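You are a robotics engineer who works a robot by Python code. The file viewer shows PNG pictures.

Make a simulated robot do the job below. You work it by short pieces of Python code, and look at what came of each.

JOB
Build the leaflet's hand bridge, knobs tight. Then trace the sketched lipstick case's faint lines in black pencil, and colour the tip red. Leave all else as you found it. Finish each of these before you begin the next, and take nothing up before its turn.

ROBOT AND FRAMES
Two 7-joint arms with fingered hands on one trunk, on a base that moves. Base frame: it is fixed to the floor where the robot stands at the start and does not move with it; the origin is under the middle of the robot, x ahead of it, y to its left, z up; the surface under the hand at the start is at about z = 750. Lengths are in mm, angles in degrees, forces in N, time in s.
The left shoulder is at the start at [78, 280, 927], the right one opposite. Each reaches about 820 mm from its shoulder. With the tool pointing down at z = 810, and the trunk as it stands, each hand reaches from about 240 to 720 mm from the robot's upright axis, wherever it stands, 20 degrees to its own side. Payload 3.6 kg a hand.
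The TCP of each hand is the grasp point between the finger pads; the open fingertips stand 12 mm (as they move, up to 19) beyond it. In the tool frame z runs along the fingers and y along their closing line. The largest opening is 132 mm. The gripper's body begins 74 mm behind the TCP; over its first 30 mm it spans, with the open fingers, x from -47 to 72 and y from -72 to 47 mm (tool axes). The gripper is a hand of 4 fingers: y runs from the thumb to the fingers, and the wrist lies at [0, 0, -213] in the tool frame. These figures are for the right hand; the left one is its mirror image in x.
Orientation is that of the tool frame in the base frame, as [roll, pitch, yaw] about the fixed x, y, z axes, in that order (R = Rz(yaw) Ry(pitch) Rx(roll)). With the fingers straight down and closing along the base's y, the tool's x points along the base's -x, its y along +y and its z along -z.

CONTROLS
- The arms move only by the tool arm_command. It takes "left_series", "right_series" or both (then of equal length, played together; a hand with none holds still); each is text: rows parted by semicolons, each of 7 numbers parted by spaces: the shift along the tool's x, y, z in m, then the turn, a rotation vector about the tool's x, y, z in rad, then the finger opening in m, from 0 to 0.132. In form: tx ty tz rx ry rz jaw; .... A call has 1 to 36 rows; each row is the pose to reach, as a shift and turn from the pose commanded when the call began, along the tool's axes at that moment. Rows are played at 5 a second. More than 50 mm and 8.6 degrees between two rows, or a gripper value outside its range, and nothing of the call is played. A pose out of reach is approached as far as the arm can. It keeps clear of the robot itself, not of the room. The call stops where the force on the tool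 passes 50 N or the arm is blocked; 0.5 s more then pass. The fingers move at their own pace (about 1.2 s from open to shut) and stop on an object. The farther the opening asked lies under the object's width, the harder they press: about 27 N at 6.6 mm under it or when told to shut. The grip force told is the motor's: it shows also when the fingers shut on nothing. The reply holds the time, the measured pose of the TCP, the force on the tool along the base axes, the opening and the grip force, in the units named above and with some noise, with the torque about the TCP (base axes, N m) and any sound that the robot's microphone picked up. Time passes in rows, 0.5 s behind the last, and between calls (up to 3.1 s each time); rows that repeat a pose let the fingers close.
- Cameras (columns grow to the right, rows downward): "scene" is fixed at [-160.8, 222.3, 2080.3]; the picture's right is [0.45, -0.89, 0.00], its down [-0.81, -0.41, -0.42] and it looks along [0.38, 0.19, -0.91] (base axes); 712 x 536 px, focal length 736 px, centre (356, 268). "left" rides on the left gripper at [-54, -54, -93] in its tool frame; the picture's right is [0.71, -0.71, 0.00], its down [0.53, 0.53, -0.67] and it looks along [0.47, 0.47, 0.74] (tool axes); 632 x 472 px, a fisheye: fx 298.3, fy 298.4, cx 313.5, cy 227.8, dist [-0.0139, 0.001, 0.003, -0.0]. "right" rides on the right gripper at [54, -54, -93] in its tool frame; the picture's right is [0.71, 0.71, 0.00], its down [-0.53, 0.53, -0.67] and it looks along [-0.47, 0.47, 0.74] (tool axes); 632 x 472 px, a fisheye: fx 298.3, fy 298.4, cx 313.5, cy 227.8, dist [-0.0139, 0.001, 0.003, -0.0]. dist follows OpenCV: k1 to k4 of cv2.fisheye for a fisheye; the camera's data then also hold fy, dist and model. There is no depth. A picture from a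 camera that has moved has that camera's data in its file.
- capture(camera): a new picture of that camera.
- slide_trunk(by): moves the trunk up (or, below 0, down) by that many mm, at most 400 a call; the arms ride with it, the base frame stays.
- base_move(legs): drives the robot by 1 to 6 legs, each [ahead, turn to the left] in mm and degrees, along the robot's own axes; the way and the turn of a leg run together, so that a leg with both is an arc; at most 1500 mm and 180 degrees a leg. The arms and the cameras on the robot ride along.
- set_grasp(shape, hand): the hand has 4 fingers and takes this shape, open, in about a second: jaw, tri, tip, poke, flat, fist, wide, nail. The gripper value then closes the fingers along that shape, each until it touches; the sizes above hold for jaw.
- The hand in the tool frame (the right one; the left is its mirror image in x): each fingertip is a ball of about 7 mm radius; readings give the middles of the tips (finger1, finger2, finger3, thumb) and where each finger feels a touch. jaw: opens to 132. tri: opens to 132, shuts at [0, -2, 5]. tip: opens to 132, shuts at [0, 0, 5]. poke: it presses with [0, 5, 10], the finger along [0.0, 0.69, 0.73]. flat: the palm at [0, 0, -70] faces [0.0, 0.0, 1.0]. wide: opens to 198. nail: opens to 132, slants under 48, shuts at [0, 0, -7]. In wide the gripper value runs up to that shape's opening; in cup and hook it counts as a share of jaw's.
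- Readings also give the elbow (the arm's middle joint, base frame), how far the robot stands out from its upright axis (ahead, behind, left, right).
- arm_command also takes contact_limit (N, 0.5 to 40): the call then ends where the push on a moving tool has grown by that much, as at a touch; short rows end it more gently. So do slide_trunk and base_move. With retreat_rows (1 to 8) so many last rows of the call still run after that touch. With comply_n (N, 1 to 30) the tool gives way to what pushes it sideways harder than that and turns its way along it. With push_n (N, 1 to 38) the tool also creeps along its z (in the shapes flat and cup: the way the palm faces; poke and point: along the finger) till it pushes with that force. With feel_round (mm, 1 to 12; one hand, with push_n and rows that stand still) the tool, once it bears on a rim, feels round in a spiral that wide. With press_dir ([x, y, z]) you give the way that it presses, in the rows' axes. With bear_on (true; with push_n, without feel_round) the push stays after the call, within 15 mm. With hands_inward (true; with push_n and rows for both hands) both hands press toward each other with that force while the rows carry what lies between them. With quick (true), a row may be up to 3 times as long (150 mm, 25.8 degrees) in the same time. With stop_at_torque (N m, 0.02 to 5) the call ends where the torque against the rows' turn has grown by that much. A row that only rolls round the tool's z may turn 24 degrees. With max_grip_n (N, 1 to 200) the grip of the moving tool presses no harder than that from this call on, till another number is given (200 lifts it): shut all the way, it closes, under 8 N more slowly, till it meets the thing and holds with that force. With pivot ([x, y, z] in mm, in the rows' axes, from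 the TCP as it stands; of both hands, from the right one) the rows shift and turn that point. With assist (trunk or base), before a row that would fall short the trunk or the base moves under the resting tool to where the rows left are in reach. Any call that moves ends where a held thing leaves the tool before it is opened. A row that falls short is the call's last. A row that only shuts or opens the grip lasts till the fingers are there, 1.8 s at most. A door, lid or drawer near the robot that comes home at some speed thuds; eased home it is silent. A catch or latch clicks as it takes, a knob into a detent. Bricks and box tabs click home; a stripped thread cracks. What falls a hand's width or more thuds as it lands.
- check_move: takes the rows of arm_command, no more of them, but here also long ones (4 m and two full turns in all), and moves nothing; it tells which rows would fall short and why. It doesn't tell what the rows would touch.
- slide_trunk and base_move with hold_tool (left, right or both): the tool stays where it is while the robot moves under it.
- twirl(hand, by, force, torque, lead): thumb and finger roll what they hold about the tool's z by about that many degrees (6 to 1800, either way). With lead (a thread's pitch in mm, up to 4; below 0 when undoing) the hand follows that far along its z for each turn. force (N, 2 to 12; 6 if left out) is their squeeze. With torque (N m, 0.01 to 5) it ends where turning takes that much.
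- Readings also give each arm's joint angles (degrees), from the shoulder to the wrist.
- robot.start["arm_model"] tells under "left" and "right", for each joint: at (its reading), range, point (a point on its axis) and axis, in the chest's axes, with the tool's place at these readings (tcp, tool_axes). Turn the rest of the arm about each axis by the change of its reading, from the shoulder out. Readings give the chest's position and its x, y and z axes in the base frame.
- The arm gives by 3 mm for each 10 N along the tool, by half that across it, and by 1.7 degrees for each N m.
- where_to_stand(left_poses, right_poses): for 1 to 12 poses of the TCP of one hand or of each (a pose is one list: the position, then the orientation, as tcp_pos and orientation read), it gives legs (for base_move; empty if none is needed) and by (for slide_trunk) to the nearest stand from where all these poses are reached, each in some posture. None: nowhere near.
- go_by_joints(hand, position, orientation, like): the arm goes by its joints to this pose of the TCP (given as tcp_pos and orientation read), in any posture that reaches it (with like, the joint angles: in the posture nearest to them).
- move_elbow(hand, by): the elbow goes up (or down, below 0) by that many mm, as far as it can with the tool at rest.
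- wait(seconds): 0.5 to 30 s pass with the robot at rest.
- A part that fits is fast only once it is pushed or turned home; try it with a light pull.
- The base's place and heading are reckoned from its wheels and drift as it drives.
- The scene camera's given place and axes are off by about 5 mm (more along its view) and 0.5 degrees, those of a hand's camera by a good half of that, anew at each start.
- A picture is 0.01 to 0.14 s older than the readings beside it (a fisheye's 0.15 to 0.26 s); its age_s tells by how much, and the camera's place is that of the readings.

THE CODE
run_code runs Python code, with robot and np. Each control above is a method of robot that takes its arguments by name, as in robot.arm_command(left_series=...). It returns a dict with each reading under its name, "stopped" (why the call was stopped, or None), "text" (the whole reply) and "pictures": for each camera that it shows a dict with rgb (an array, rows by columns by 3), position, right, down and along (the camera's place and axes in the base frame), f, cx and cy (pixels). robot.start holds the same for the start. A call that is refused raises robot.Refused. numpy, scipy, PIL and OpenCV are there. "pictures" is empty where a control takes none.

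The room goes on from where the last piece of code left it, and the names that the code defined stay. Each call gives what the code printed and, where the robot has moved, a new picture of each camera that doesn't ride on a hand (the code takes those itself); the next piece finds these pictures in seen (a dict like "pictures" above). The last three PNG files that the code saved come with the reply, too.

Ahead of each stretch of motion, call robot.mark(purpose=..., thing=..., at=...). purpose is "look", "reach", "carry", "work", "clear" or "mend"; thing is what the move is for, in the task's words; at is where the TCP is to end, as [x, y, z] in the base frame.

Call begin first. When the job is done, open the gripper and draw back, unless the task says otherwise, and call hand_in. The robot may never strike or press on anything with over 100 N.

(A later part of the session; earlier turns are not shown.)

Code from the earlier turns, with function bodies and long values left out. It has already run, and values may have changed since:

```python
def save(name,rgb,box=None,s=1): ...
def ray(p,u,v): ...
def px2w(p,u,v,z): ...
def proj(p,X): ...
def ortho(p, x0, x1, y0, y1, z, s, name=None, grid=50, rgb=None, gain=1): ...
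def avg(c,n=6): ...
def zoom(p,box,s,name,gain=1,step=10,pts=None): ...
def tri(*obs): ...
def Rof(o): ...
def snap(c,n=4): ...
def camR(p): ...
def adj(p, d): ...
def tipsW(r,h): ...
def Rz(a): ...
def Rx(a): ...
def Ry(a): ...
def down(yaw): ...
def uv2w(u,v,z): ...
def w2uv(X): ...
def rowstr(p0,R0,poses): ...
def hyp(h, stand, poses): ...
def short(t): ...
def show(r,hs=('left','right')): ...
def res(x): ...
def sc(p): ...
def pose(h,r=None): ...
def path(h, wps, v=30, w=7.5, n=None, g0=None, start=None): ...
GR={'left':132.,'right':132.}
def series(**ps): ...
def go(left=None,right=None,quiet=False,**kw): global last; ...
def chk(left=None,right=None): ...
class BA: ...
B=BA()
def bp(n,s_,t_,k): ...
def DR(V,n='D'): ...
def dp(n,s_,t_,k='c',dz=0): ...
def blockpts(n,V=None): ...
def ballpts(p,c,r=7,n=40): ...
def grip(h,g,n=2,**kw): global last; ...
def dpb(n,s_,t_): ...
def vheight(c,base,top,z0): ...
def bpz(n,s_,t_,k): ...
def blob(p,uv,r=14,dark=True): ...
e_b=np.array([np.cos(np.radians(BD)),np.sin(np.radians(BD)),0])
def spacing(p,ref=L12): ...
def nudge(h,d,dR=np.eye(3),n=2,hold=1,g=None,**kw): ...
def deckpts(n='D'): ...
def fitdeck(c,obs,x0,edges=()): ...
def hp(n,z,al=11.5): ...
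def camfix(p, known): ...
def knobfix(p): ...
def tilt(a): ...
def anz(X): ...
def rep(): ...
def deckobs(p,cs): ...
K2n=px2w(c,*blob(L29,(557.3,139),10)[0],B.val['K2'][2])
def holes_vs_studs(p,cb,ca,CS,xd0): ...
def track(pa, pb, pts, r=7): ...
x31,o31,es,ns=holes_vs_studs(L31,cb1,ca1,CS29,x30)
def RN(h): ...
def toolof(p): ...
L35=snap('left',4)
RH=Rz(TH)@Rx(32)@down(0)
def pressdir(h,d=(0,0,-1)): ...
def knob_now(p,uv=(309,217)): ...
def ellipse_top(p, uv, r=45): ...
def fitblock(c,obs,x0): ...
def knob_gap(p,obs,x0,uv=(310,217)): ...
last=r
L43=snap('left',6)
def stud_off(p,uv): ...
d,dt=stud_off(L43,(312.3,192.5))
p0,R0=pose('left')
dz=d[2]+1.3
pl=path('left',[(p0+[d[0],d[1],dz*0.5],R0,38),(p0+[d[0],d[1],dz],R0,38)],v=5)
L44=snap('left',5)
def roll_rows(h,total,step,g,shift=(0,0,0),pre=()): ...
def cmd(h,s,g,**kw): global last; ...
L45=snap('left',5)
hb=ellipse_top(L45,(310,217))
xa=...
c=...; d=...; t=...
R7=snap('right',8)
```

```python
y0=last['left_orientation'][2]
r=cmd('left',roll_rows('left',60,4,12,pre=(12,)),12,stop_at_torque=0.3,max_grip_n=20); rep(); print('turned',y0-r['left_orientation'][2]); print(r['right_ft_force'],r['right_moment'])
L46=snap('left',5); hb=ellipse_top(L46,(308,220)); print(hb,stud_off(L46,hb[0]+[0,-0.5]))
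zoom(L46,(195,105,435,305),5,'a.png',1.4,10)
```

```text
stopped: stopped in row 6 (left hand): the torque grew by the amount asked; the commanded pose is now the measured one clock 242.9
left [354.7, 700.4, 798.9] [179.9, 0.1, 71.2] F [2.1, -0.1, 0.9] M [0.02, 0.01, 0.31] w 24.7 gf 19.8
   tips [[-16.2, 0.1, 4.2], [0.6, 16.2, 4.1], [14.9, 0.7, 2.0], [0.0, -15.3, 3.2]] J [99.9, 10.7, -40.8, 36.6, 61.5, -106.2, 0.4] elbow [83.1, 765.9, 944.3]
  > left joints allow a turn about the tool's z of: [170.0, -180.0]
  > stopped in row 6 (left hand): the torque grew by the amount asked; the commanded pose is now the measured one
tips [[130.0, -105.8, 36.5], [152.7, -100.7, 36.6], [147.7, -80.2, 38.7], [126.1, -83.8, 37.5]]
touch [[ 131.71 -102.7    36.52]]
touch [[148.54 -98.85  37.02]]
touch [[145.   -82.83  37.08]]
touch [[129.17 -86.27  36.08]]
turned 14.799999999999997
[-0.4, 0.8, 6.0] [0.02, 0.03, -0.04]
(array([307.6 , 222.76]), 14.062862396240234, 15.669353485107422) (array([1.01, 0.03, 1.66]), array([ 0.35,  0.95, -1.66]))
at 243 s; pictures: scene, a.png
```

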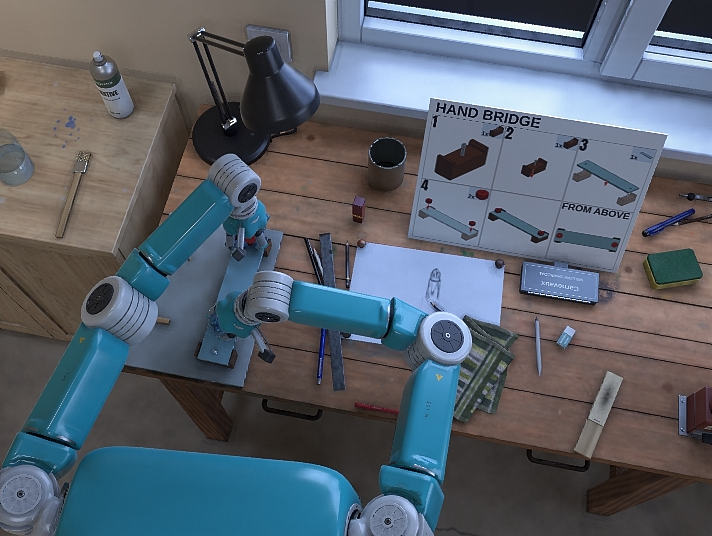

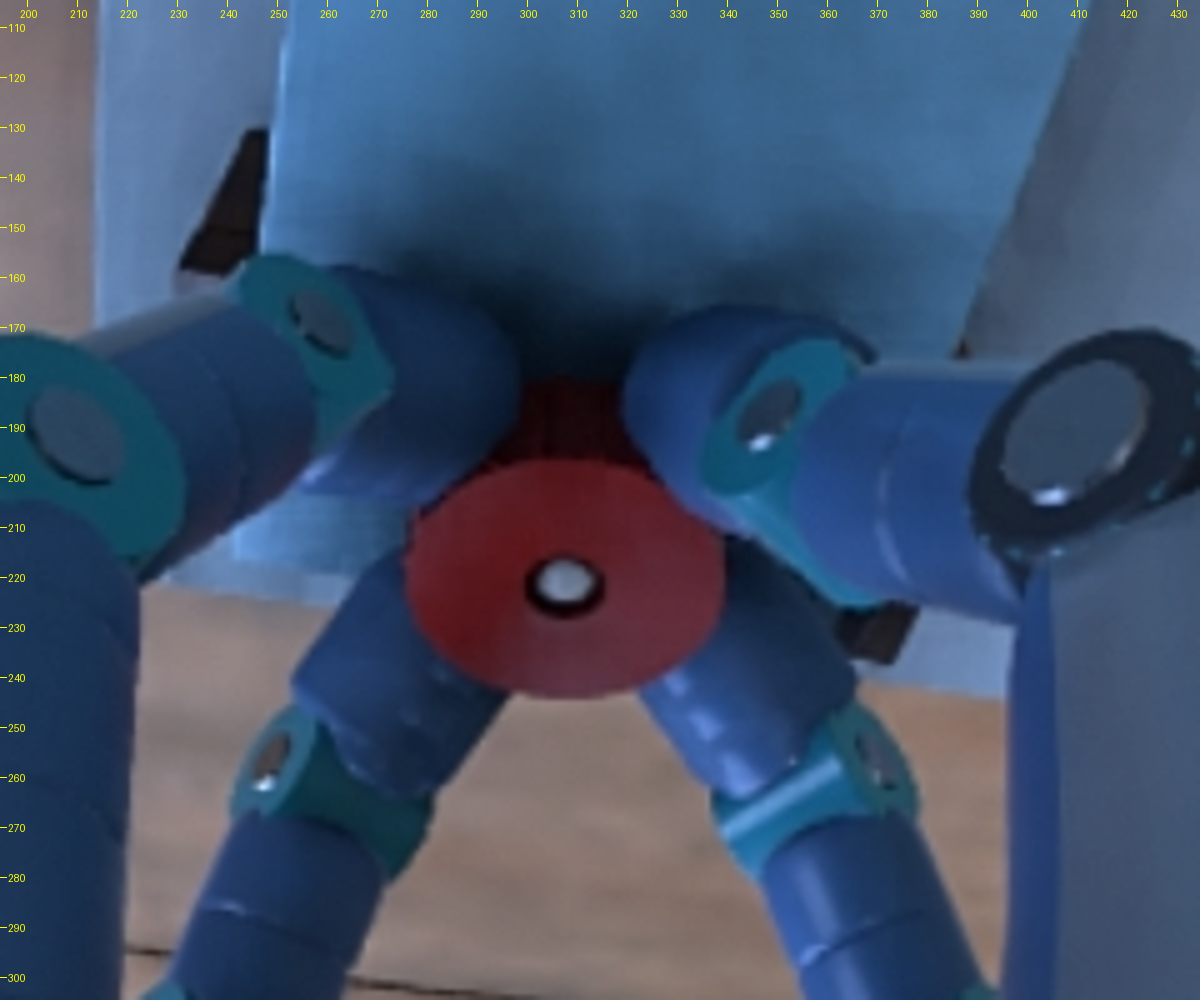

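```python
y0=last['left_orientation'][2]
r=cmd('left',roll_rows('left',24,3,12,pre=(12,)),12,stop_at_torque=0.27,max_grip_n=26); rep(); print('turned',y0-r['left_orientation'][2]); print(r['right_ft_force'],r['right_moment'])
L47=snap('left',5)
zoom(L47,(195,105,435,305),5,'a.png',1.4,10)
```

```text
stopped: stopped in row 7 (left hand): the torque grew by the amount asked; the commanded pose is now the measured one clock 245.6
left [354.6, 697.8, 798.3] [179.4, 0.1, 55.8] F [0.7, -0.7, -0.4] M [-0.01, 0.01, 0.52] w 25.2 gf 25.6
   tips [[-16.5, 0.3, 3.4], [0.0, 16.6, 2.6], [14.9, 0.7, 2.0], [0.0, -15.3, 3.2]] J [99.7, 11.0, -41.4, 37.4, 62.3, -105.8, -14.6] elbow [84.3, 768.4, 948.5]
  > left joints allow a turn about the tool's z of: [160.0, -190.0]
  > stopped in row 7 (left hand): the torque grew by the amount asked; the commanded pose is now the measured one
tips [[125.9, -105.8, 36.7], [149.1, -107.2, 37.7], [149.8, -85.5, 38.1], [128.1, -83.2, 36.7]]
touch [[ 128.48 -103.58   35.83]]
touch [[ 147.04 -104.63   37.14]]
touch [[146.48 -88.    37.49]]
touch [[130.53 -86.91  37.39]]
turned 15.400000000000006
[-1.5, 0.6, 7.6] [0.04, 0.05, 0.02]
at 246 s; pictures: scene, a.png
```

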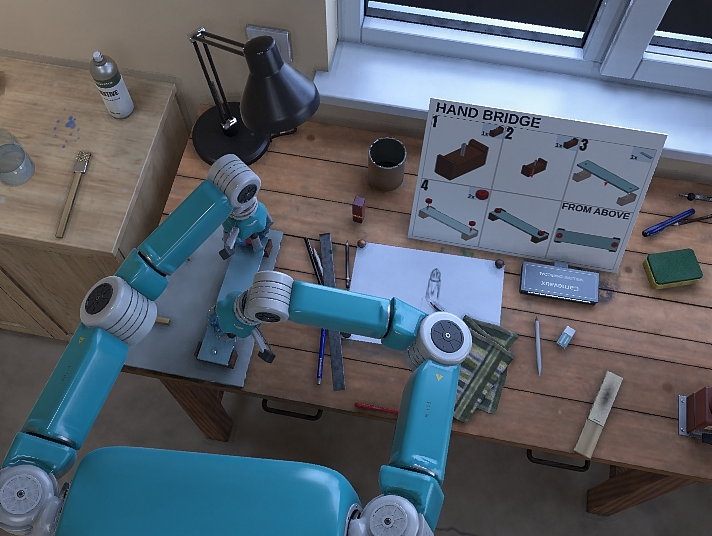

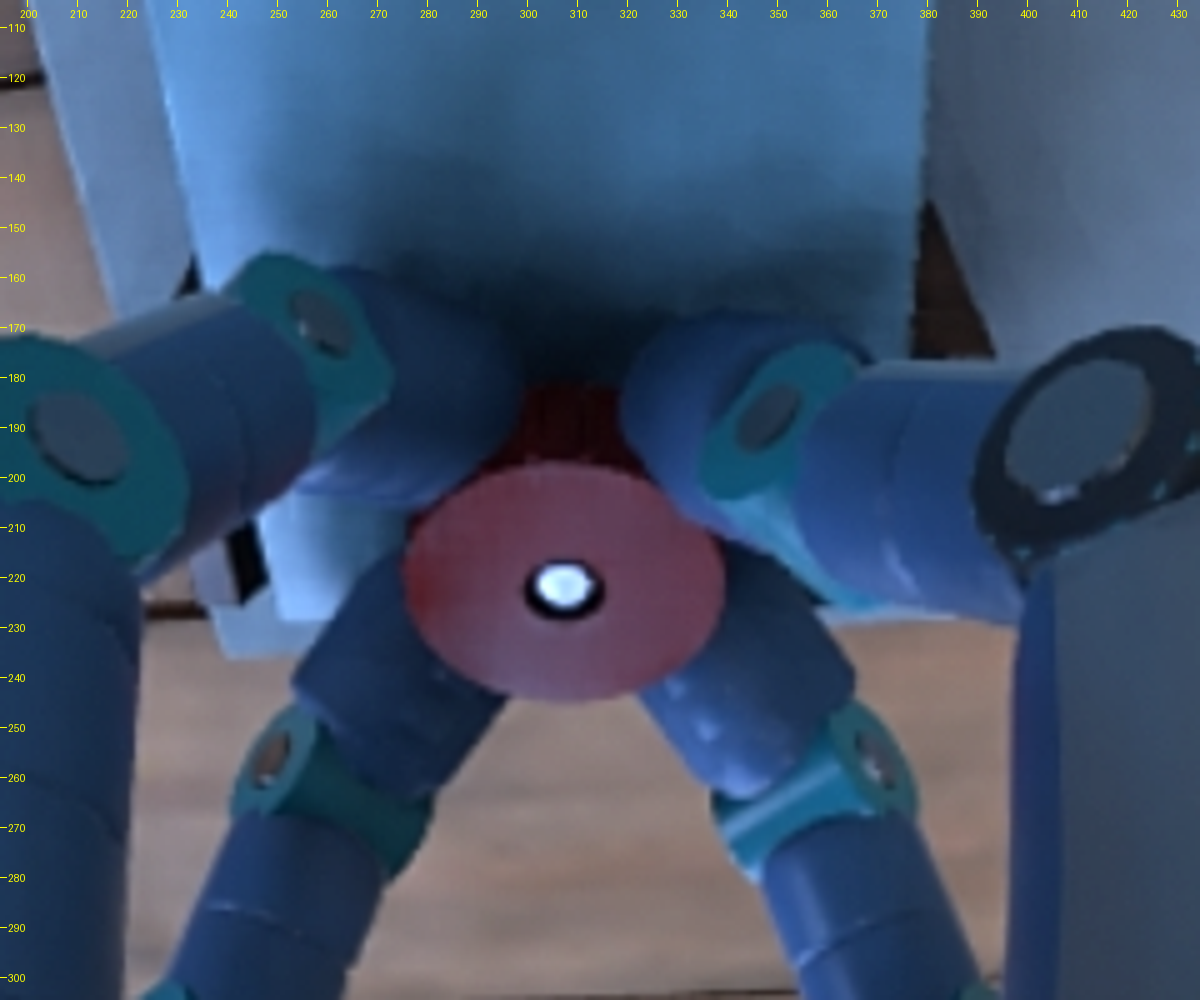

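```python
robot.mark(purpose='clear',thing='first knob',at=[354,700,825])
r=grip('left',42,2,max_grip_n=10)
L48=snap('left',5); zoom(L48,(195,105,435,305),4,'b.png',1.4,10)
robot.mark(purpose='reach',thing='second knob',at=[299,855,774])
p0,R0=pose('left'); RK2=down(-120.3)
k2t=K2n+1.5*e_b
pl=path('left',[(p0+[-2,2,24],down(-123),42),(np.array([322,785,826]),RK2,38),(np.array([k2t[0],k2t[1],802]),RK2,35)],v=20)
SA4=np.array([355.5,698.5,0]); hF=SA4-62*es+3*ns
q0,Q0=pose('right')
pr=[(q0+[0,0,z],Q0,0) for z in(2,7,13)]
pr+=path('right',[((q0+hF)*[.5,.5,0]+[0,0,822],RH,0),(hF+[0,0,812],RH,0)],n=len(pl)-2,start=pr[-1][:2])
chk(pl,pr)
r=go(pl,pr)
L49=snap('left',5); c=adj(L49,B.val['cam_L'])
zoom(L49,(0,0,632,472),2,'a.png',1.4,20,proj(c,[K2n]))
```

```text
stopped: None clock 247.3
left [357.3, 701.1, 798.4] [179.4, 0.1, 55.0] F [5.8, -0.1, -0.4] M [0.05, -0.1, 0.18] w 42.0 gf 0.1
   tips [[-20.1, 0.1, 2.5], [0.4, 25.3, 4.6], [18.8, 0.5, 2.0], [0.4, -20.4, 1.3]] J [100.0, 10.9, -41.5, 36.8, 62.2, -105.5, -15.7] elbow [80.4, 766.7, 948.5]
  > left joints allow a turn about the tool's z of: [160.0, -190.0]
[12, 13] every row is in reach
stopped: None clock 250.4
left [297.4, 853.9, 802.9] [-179.8, 0.1, 59.4] F [0.4, -0.8, -0.2] M [0.0, 0.02, 0.0] w 35.2 gf 0.1
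   tips [[-24.8, -0.4, 4.3], [-0.1, 23.3, 4.9], [25.0, 0.5, 5.1], [0.3, -23.7, 4.8]] J [93.7, 39.6, -55.6, 61.0, 82.0, -104.2, -12.4] elbow [19.8, 911.5, 953.8]
right [297.3, 686.5, 807.6] [148.5, -0.1, -163.8] F [-0.9, 0.7, -0.4] M [-0.06, -0.02, 0.0] w 0.0 gf 26.6
   tips [[5.7, 0.9, 5.4], [0.1, 5.1, 3.9], [-6.5, -0.3, 4.5], [0.4, -3.3, 3.9]] J [91.4, 27.3, -53.7, 74.9, 90.5, -76.0, -21.3] elbow [271.1, 301.8, 915.8]
  > left joints allow a turn about the tool's z of: [160.0, -180.0]
  > right joints allow a turn about the tool's z of: [190.0, -150.0]
at 250 s; pictures: scene, b.png, a.png
```

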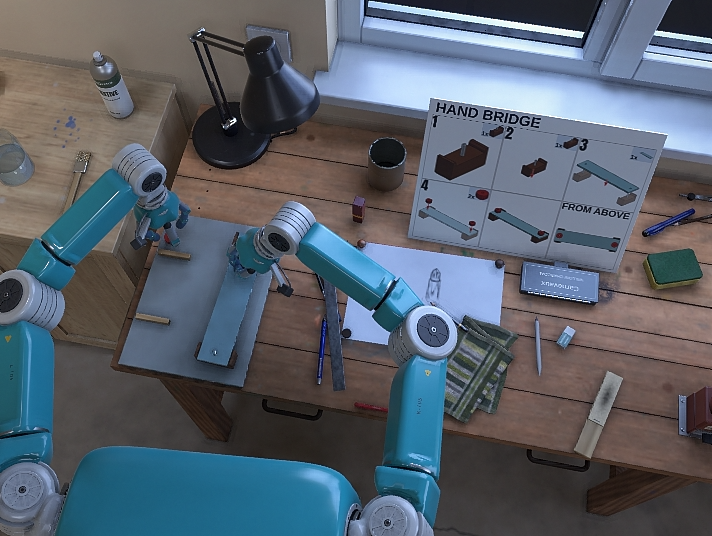

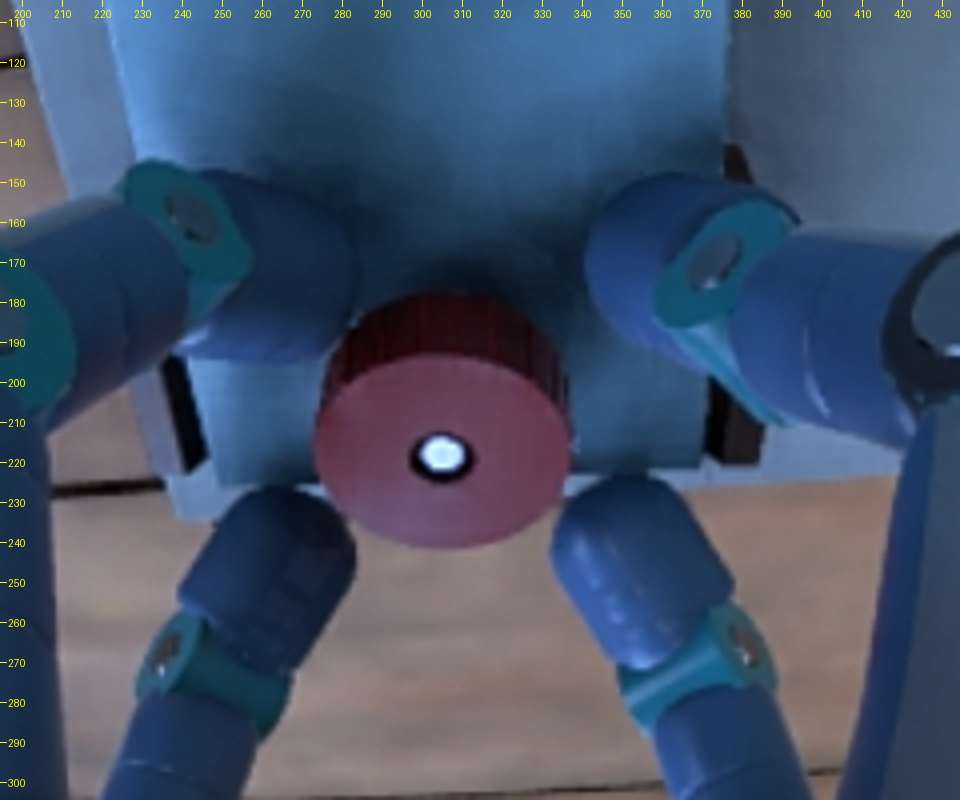

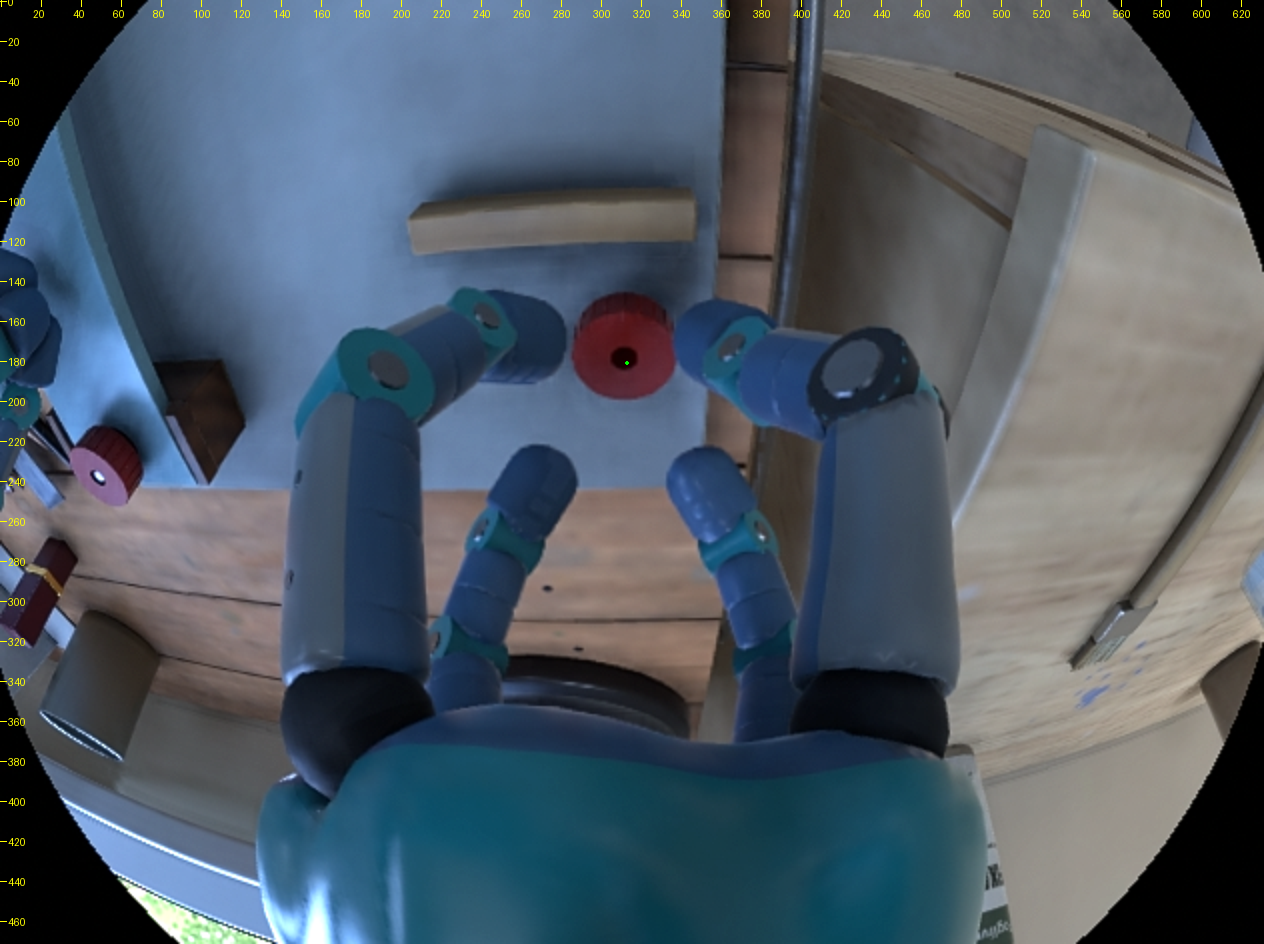

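```python
c=adj(L49,B.val['cam_L']); kp=px2w(c,*blob(L49,(311.3,178.3),11)[0],772.2); d=kp-toolof(L49)[0]+1.2*e_b; print(kp,d)
p0,R0=pose('left'); tg=np.r_[p0[:2]+d[:2],p0[2]+d[2]+1.2]
pl=path('left',[(tg+[0,0,14],RK2,34),(tg,RK2,34)],v=7)
r=go(pl+[pl[-1]],contact_limit=5); rep()
L50=snap('left',4); c=adj(L50,B.val['cam_L']); kt=toolof(L50)[1].T@(px2w(c,*blob(L50,proj(c,kp),14)[0],772.2)-toolof(L50)[0]); print('knob in tool',kt)
if not r['stopped'] and np.hypot(*kt[:2])<3:
    r=grip('left',14,2,max_grip_n=10); rep()
L51=snap('left',5); c=adj(L51,B.val['cam_L']); hb=blob(L51,(310,217),14); kin=toolof(L51)[1].T@(px2w(c,*hb[0],772.2)-toolof(L51)[0]); print(hb,kin)
zoom(L51,(195,105,435,305),5,'a.png',1.4,10)
```

```text
[296.23 853.73 772.2 ] [  0.94   1.23 -30.06]
stopped: None clock 252.2
left [299.7, 853.5, 773.8] [-179.9, -0.3, 60.1] F [0.2, 0.8, 0.3] M [0.03, 0.01, 0.0] w 35.2 gf 0.1
   tips [[-24.8, -0.4, 4.3], [-0.1, 23.3, 4.9], [23.6, 0.1, 4.5], [0.3, -23.7, 4.8]] J [90.8, 39.3, -56.0, 62.3, 80.4, -101.5, -11.7] elbow [18.1, 915.3, 935.1]
  > left joints allow a turn about the tool's z of: [160.0, -190.0]
tips [[106.9, 52.5, 11.2], [141.1, 53.4, 10.7], [141.3, 86.6, 11.2], [108.0, 86.7, 10.8]]
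knob in tool [-1.06 -0.89  1.67]
stopped: None clock 253.4
left [299.7, 853.5, 773.7] [-179.9, -0.3, 60.1] F [0.5, -0.8, 0.6] M [-0.02, -0.02, -0.01] w 21.3 gf 6.4
   tips [[-16.6, -0.6, 5.2], [-0.1, 15.8, 4.6], [15.5, 0.3, 4.6], [0.1, -17.3, 4.6]] J [90.8, 39.3, -56.0, 62.2, 80.4, -101.5, -11.7] elbow [18.1, 915.3, 935.1]
  > left joints allow a turn about the tool's z of: [160.0, -190.0]
tips [[112.5, 58.5, 10.2], [135.8, 58.7, 10.9], [135.7, 80.7, 11.0], [112.4, 82.1, 10.9]]
touch [[117.75  61.05  10.34]]
touch [[133.44  62.99  10.09]]
touch [[132.91  78.68  10.06]]
touch [[114.52  78.56  10.62]]
(array([310.77, 215.24]), 12.981337229410807, 16.344802856445312) [ 0.49 -0.69  1.55]
at 253 s; pictures: scene, a.png
```

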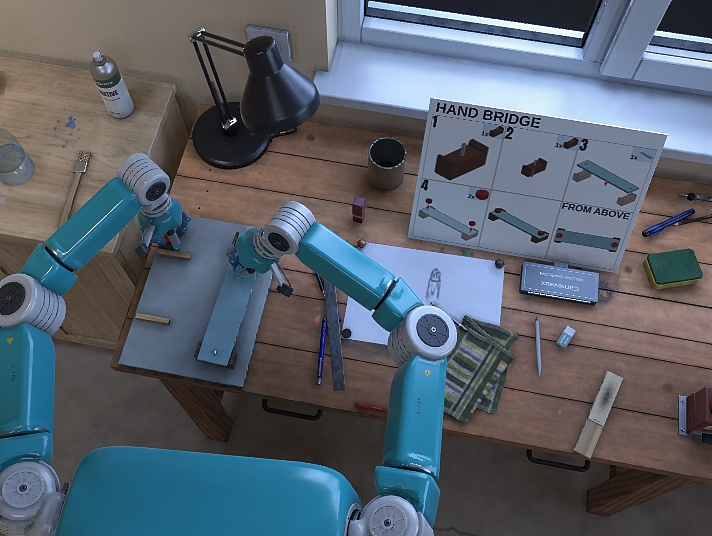

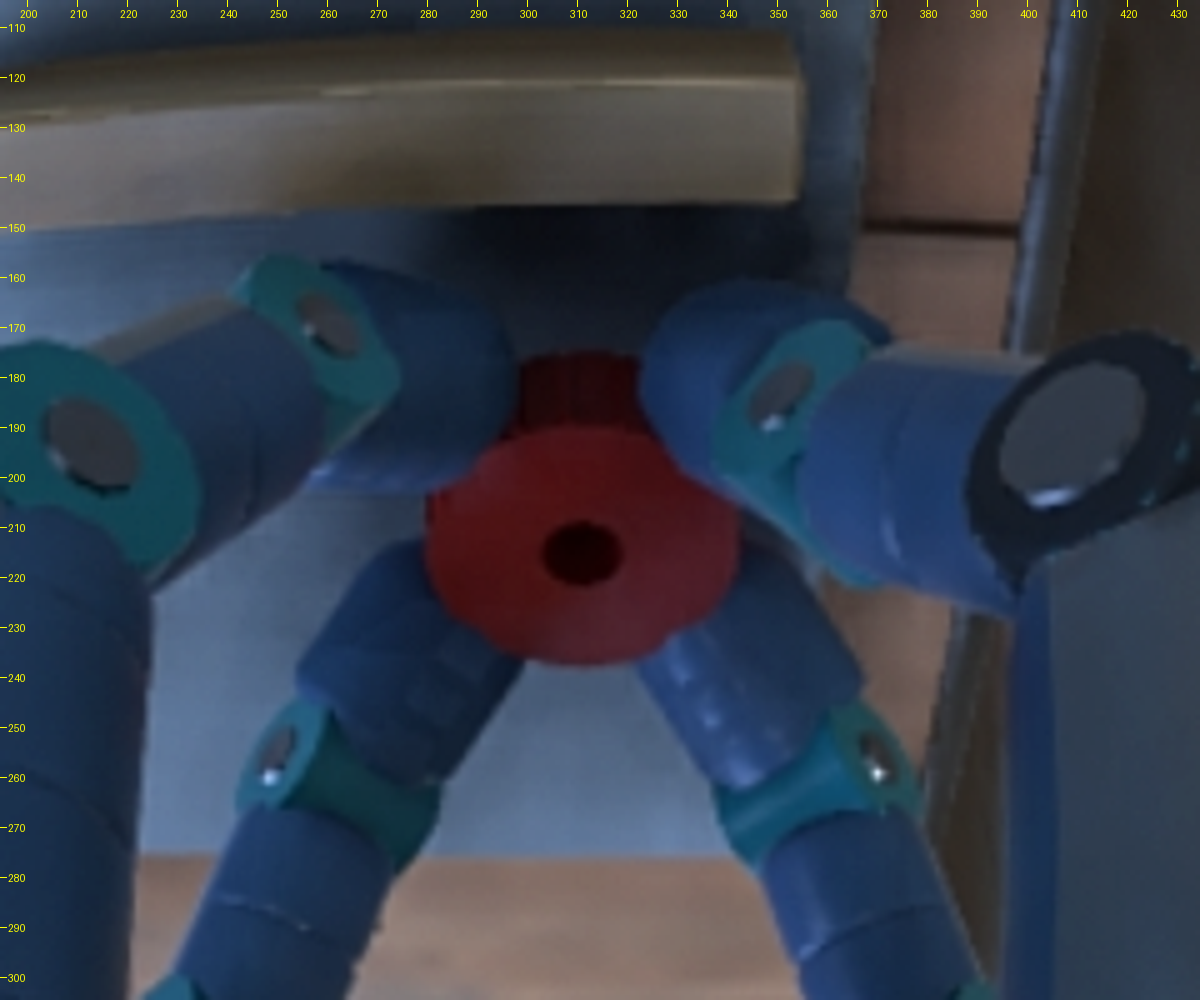

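```python
CS=B.cam('S'); S3=snap('scene',6)
zoom(S3,(190,330,245,380),16,'b.png',1.3,5)
SB3=np.r_[px2w(CS,*blob(S3,(215,352),5,False)[0],795)[:2],0]; print(SB3, SA4-235.9*es)
SB3=(SB3+SA4-235.9*es)/2
p0,R0=pose('left'); RB=down(-42)
tg=SB3+[0,0,773.7+42.1+20]
robot.mark(purpose='carry',thing='second knob',at=(tg-[0,0,29]).round().tolist())
pl=path('left',[(p0+[0,0,22],R0,14),(np.array([225,815,832]),down(-98),14),(np.array([140,715,840]),down(-62),14),(tg,RB,14)],v=24)
chk(pl)
r=go(pl)
robot.mark(purpose='work',thing='hold the hand bridge down',at=(hF+[0,0,801]).round().tolist())
p0,R0=pose('right')
r=go(right=path('right',[(p0+[0,0,-12],R0,0)],v=2.5),contact_limit=3,quiet=True); print(r['stopped'],r['right_tcp_pos'])
p0,R0=pose('right')
r=go(right=[(p0,R0,0)]*5,push_n=9,press_dir=pressdir('right'),bear_on=True)
L52=snap('left',8)
zoom(L52,(215,75,405,245),6,'a.png',1.4,5)
```

```text
[124.84 639.76   0.  ] [126.85 640.45   0.  ]
[15] every row is in reach
stopped: None clock 256.8
left [124.0, 641.9, 835.3] [-179.9, 0.1, 138.0] F [-0.3, -0.2, -0.3] M [0.0, 0.02, 0.01] w 21.3 gf 6.8
   tips [[-16.3, 1.0, 5.3], [-0.1, 15.8, 4.6], [15.5, 0.3, 4.6], [0.1, -17.3, 4.6]] J [105.7, 43.4, -65.5, 114.2, 105.1, -95.1, 121.3] elbow [13.7, 905.7, 1016.6]
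  > left joints allow a turn about the tool's z of: [290.0, -50.0]
stopped in row 7 (right hand): the force on the tool changed by as much as was asked; the commanded pose now lies on the row's line, as far along as the tool got [295.2, 685.8, 802.0]
stopped: None clock 259.7
right [295.1, 685.8, 801.8] [148.1, 0.3, -163.8] F [0.5, 0.1, 9.5] M [0.06, 0.01, -0.02] w 0.0 gf 27.1
   tips [[5.7, 0.9, 5.4], [0.1, 5.1, 3.9], [-6.5, -0.3, 4.5], [0.4, -3.3, 3.9]] J [90.4, 27.5, -53.8, 75.8, 89.7, -75.2, -21.2] elbow [272.4, 303.9, 912.8]
  > right joints allow a turn about the tool's z of: [190.0, -150.0]
at 260 s; pictures: scene, b.png, a.png
```

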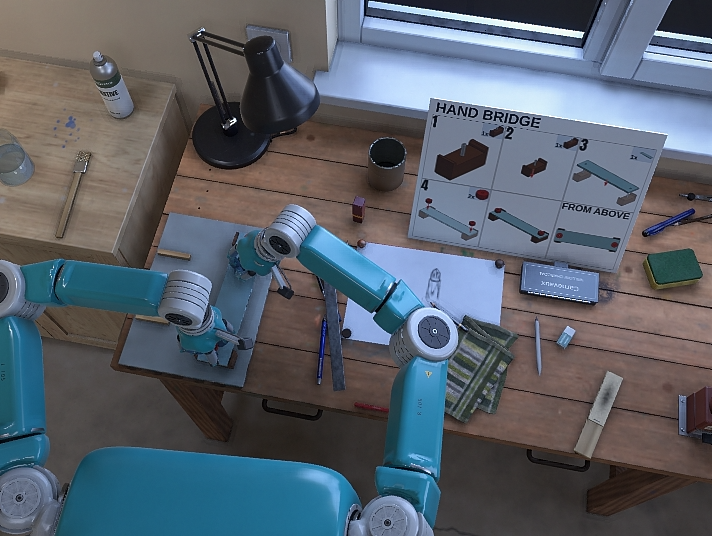

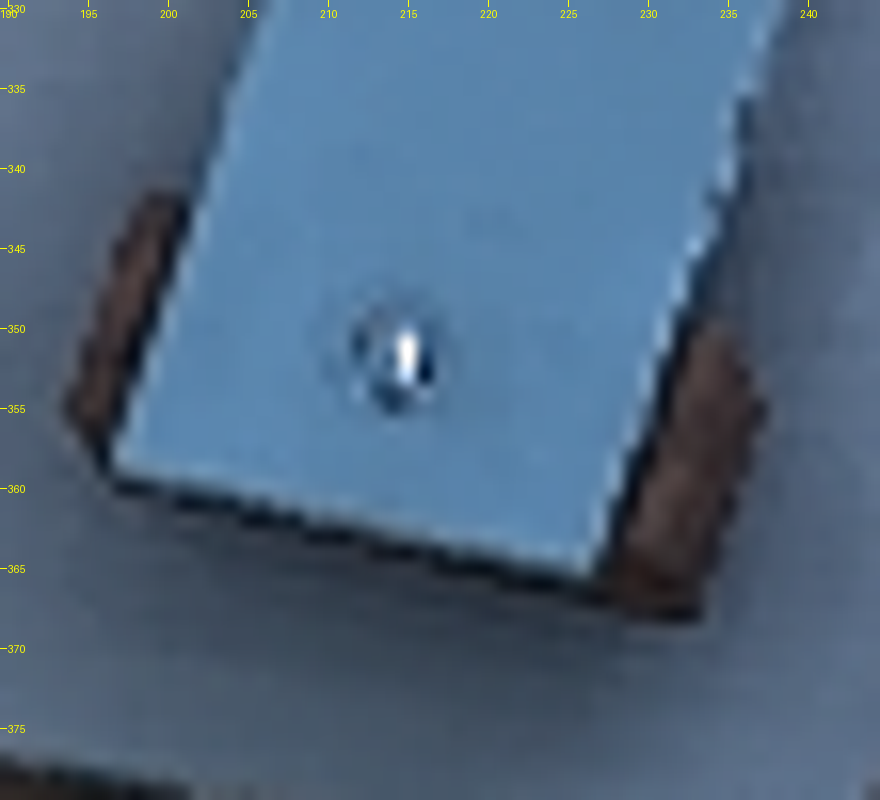

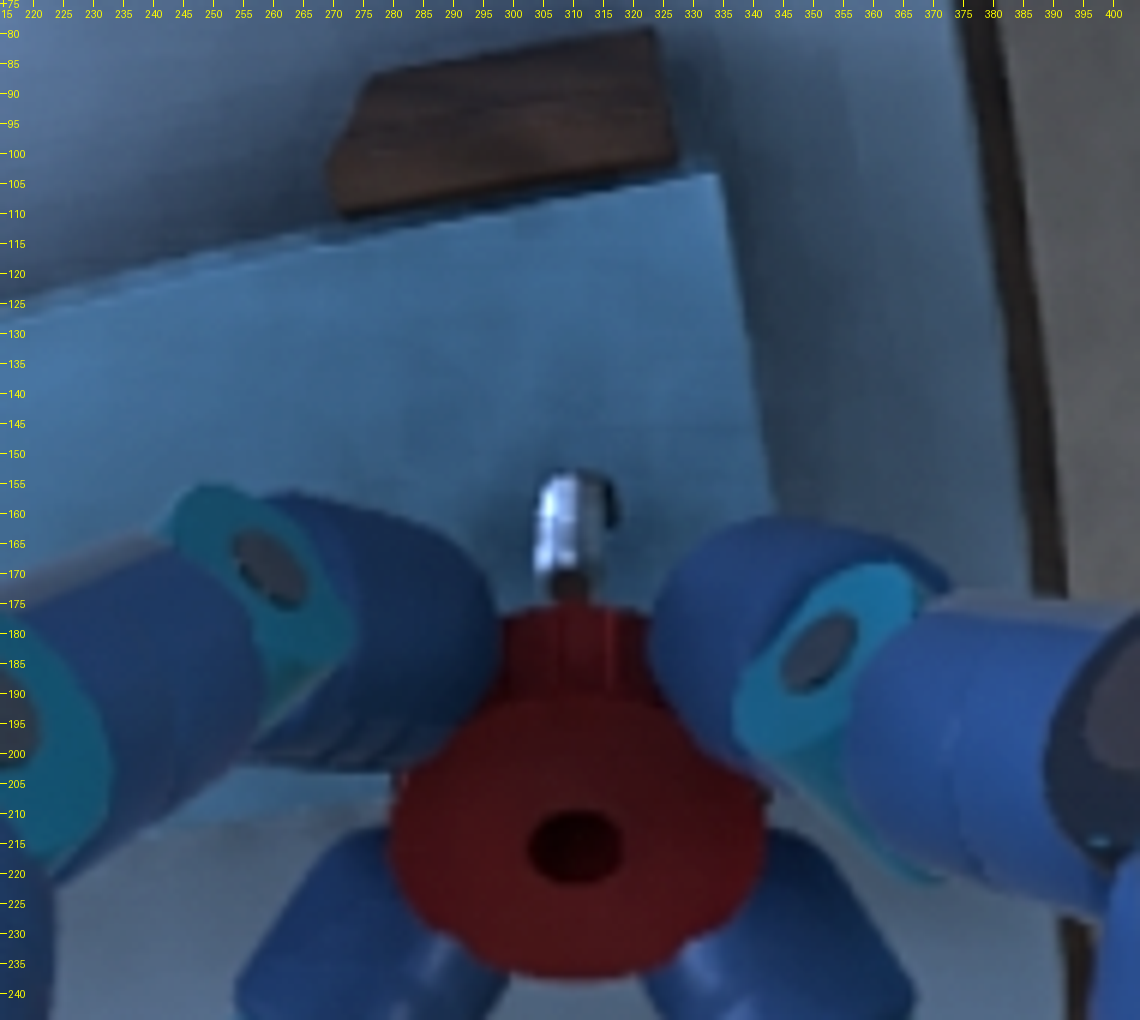

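```python
kn,c52,hb=knob_now(L52,(310,215)); stud=px2w(c52,309.3,172.2,800.3); print(kn,stud,hb,'offset',stud-kn)
feat=[(276,86.7),(323.5,78.7),(334.3,103.3)]
Xf=[px2w(c52,*feat[0],758.2),px2w(c52,*feat[1],758.2),px2w(c52,*feat[2],785.6)]
d=stud-kn; p0,R0=pose('left'); gap=kn[2]-14-800.3; print('gap',gap)
robot.mark(purpose='carry',thing='second knob',at=(p0+[d[0],d[1],-gap-10]).round().tolist())
pl=path('left',[(p0+[d[0],d[1],-(gap-2.5)*0.6],R0,14),(p0+[d[0],d[1],-(gap-2.5)],R0,14)],v=4)
r=go(pl+[pl[-1]]*2)
L53=snap('left',8); kn,c53,hb=knob_now(L53,(310,215))
zoom(L53,(235,75,395,245),7,'a.png',1.6,5,proj(c53,Xf+[np.r_[stud[:2],785.6]]))
```

```text
[122.37 642.08 833.49] [123.39 641.41 800.3 ] [310.49 215.66] offset [  1.02  -0.67 -33.19]
gap 19.185516524072
stopped: None clock 261.8
left [126.1, 641.7, 819.2] [-179.9, 0.1, 137.9] F [0.3, 0.2, 0.1] M [-0.03, -0.02, 0.0] w 22.2 gf 7.0
   tips [[-17.1, -0.7, 5.6], [-0.1, 15.8, 4.6], [15.5, 0.3, 4.6], [0.1, -17.3, 4.6]] J [104.1, 42.9, -66.7, 114.7, 103.0, -93.9, 121.3] elbow [17.4, 908.9, 1004.9]
  > left joints allow a turn about the tool's z of: [290.0, -50.0]
at 262 s; pictures: scene, a.png
```

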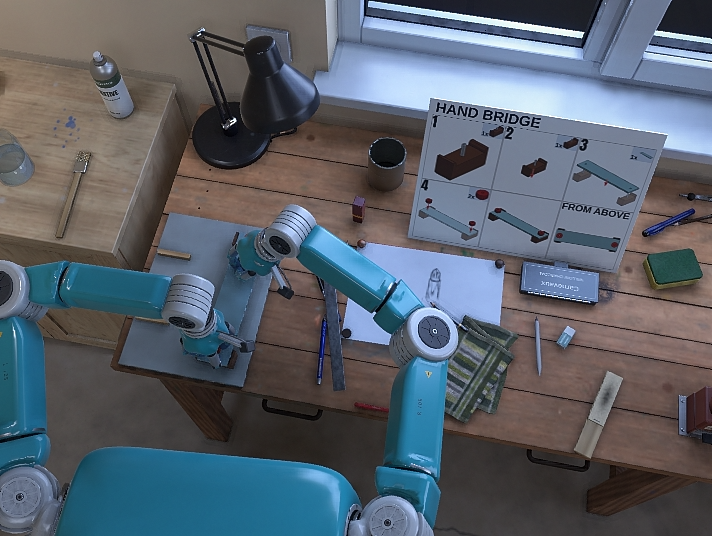

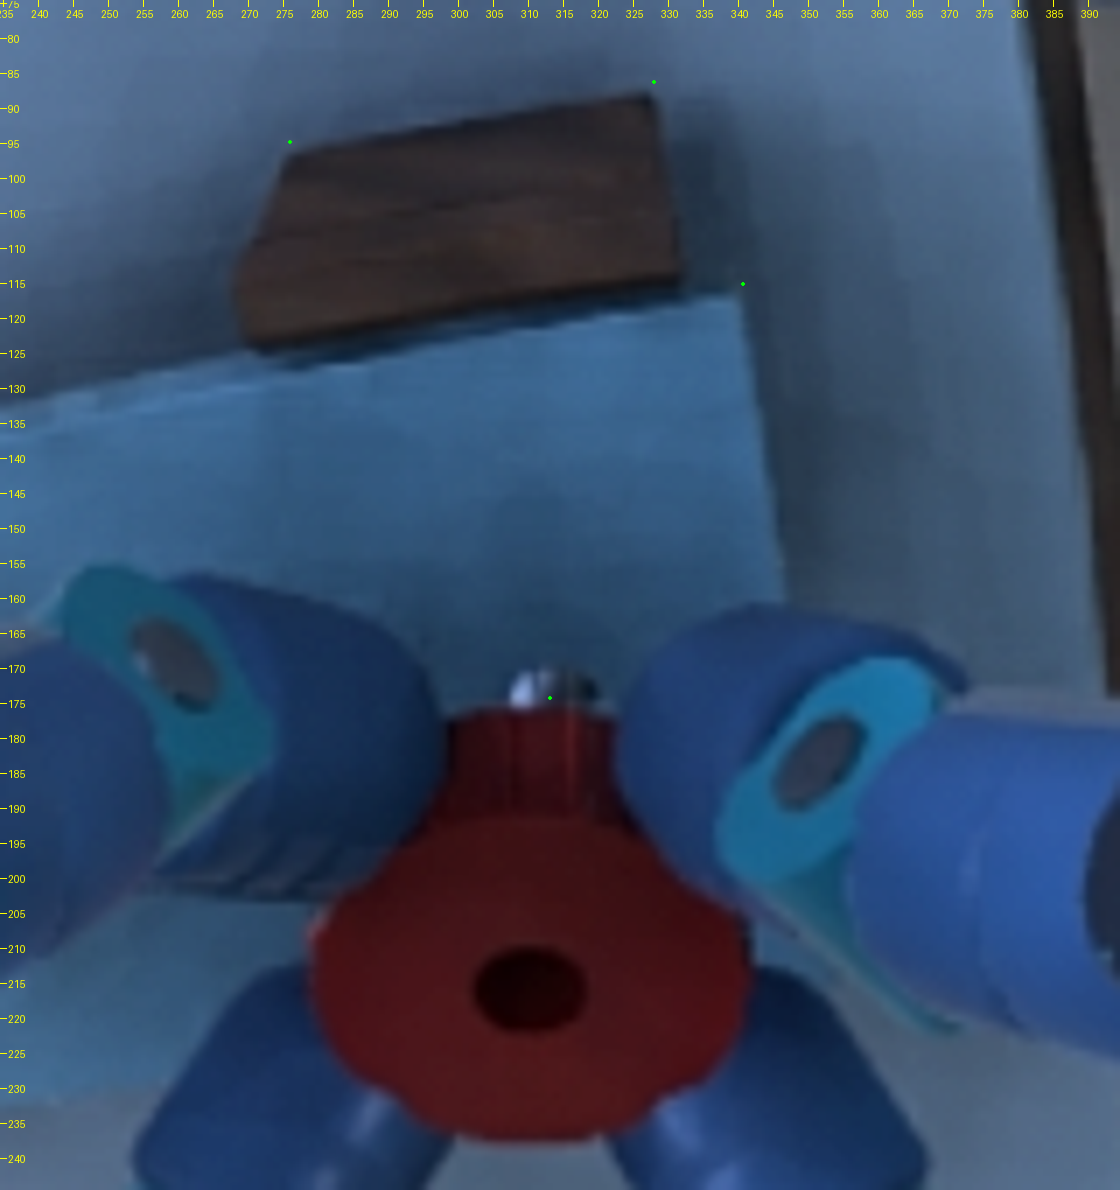

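```python
cf=camfix(L53,list(zip(Xf,[(275.8,96.3),(327.7,87.5),(340.3,116.5)])))
sh=cf['position']-c53['position']; kn2=kn+sh; print(hb,sh,kn2,stud-kn2,'gap',kn2[2]-14-800.3)
d=(stud-kn2)[:2]; p0,R0=pose('left'); zk0=p0[2]; gap=kn2[2]-14-800.3
pl=[(p0+[d[0],d[1],-0.3],R0,14),(p0+[d[0],d[1],-1.0],R0,14)]+[(p0+[d[0],d[1],-z],R0,14) for z in np.arange(2.2,gap+15,1.2)]
r=go(pl,contact_limit=2); print('down',zk0-pose('left')[0][2],'gap was',gap)
L54=snap('left',6); kn,c54,hb=knob_now(L54,(310,215)); print(kn,hb)
zoom(L54,(225,85,395,255),7,'a.png',1.6,5,proj(c54,Xf))
```

```text
[310.26 215.9 ] [-0.1  -0.64 -0.12] [124.32 641.47 817.09] [ -0.93  -0.06 -16.79] gap 2.7891297307132845
stopped: stopped in row 14 (left hand): the force on the tool changed by as much as was asked; the commanded pose now lies on the row's line, as far along as the tool got clock 265.0
left [124.4, 641.5, 806.9] [-179.9, 0.1, 137.9] F [-0.4, -0.3, 1.4] M [0.01, 0.03, 0.02] w 21.1 gf 7.8
   tips [[-17.1, -0.7, 5.6], [-0.1, 15.8, 4.6], [15.5, 0.3, 4.6], [0.1, -17.3, 4.6]] J [102.9, 42.8, -67.5, 115.7, 101.5, -93.0, 121.7] elbow [12.6, 907.9, 998.7]
  > left joints allow a turn about the tool's z of: [290.0, -50.0]
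  > stopped in row 14 (left hand): the force on the tool changed by as much as was asked; the commanded pose now lies on the row's line, as far along as the tool got
down 12.300000000000068 gap was 2.7891297307132845
[122.9  641.98 805.61] [310.22 215.59]
at 265 s; pictures: scene, a.png
```

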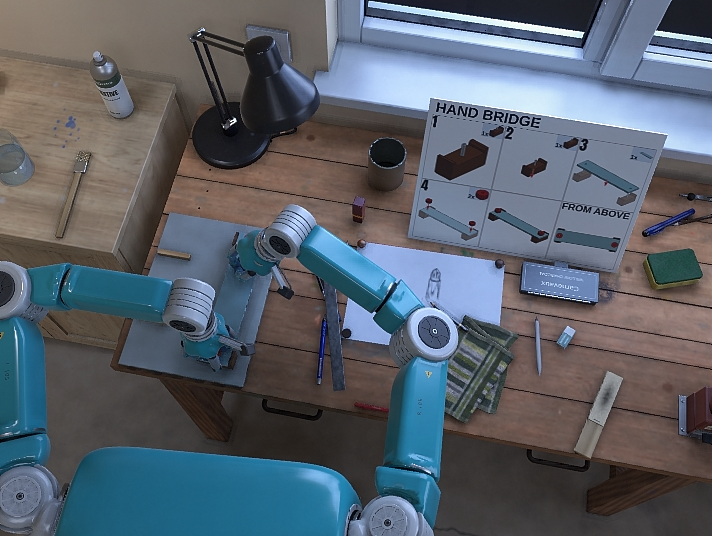

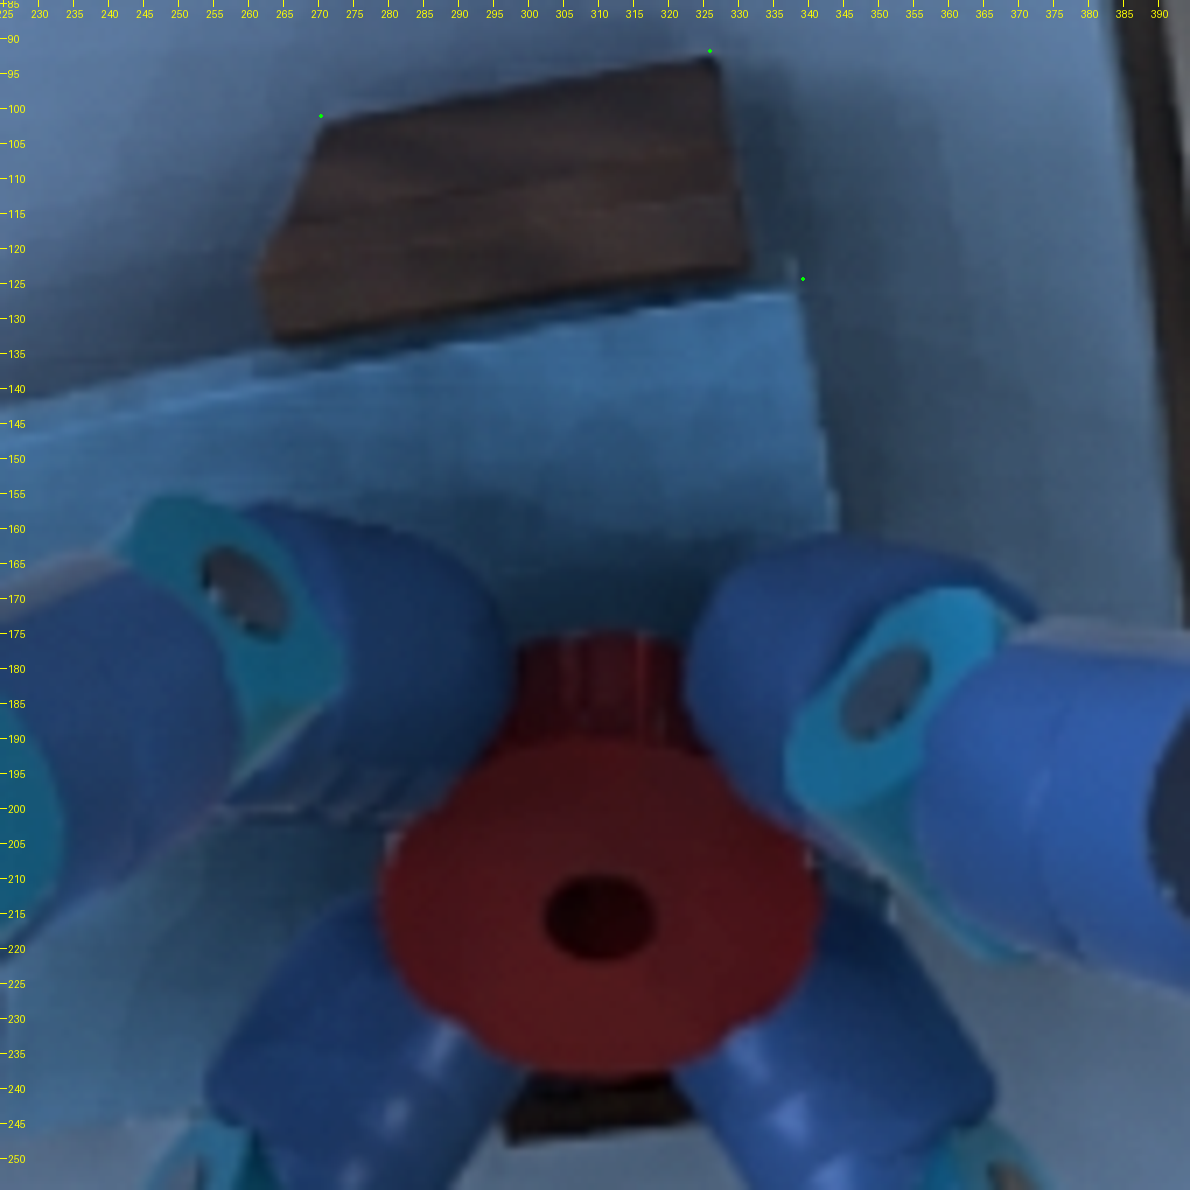

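```python
robot.mark(purpose='work',thing='screw the second knob tight',at=[124,641,801])
def turn_rows(total,step,g,shift=(0,0,0),pre=(),dz=0):
    p0,R0=pose('left'); t=R0.T@np.array(shift,float)/1000; n=int(np.ceil(abs(total)/step))
    rows=[[*t,0,0,0,gg/1000] for gg in pre]
    rows+=[[t[0],t[1],t[2]+dz*(i+1)/n/1000,0,0,np.radians(total*(i+1)/n),g/1000] for i in range(n)]
    return '; '.join(' '.join('%.5f'%a for a in r_) for r_ in rows)
try:
    r=cmd('left',turn_rows(264,22,14,dz=0.8),14,stop_at_torque=0.25); DZOK=True
except robot.Refused as e:
    print('refused',e); DZOK=False
    r=cmd('left',turn_rows(264,22,14,shift=(0,0,-0.5),pre=(14,)),14,stop_at_torque=0.25)
L55=snap('left',4); zoom(L55,(215,105,415,285),5,'a.png',1.6,10); print(blob(L55,(310,216),14),toolof(L55)[0])
```

```text
stopped: None clock 267.9
left [123.8, 642.4, 805.7] [-179.9, -0.3, -126.4] F [-1.4, 0.0, -1.8] M [-0.01, 0.0, 0.02] w 22.3 gf 9.6
   tips [[-15.7, 0.3, 5.2], [-0.7, 15.0, 5.7], [15.5, 0.3, 4.6], [0.3, -16.4, 3.9]] J [96.1, 39.7, -60.1, 115.5, 97.7, -100.0, -141.4] elbow [21.3, 907.6, 962.0]
  > left joints allow a turn about the tool's z of: [30.0, -320.0]
(array([310.56, 216.25]), 12.6193478902181, 16.501461029052734) [123.92 641.65 805.31]
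at 268 s; pictures: scene, a.png
```

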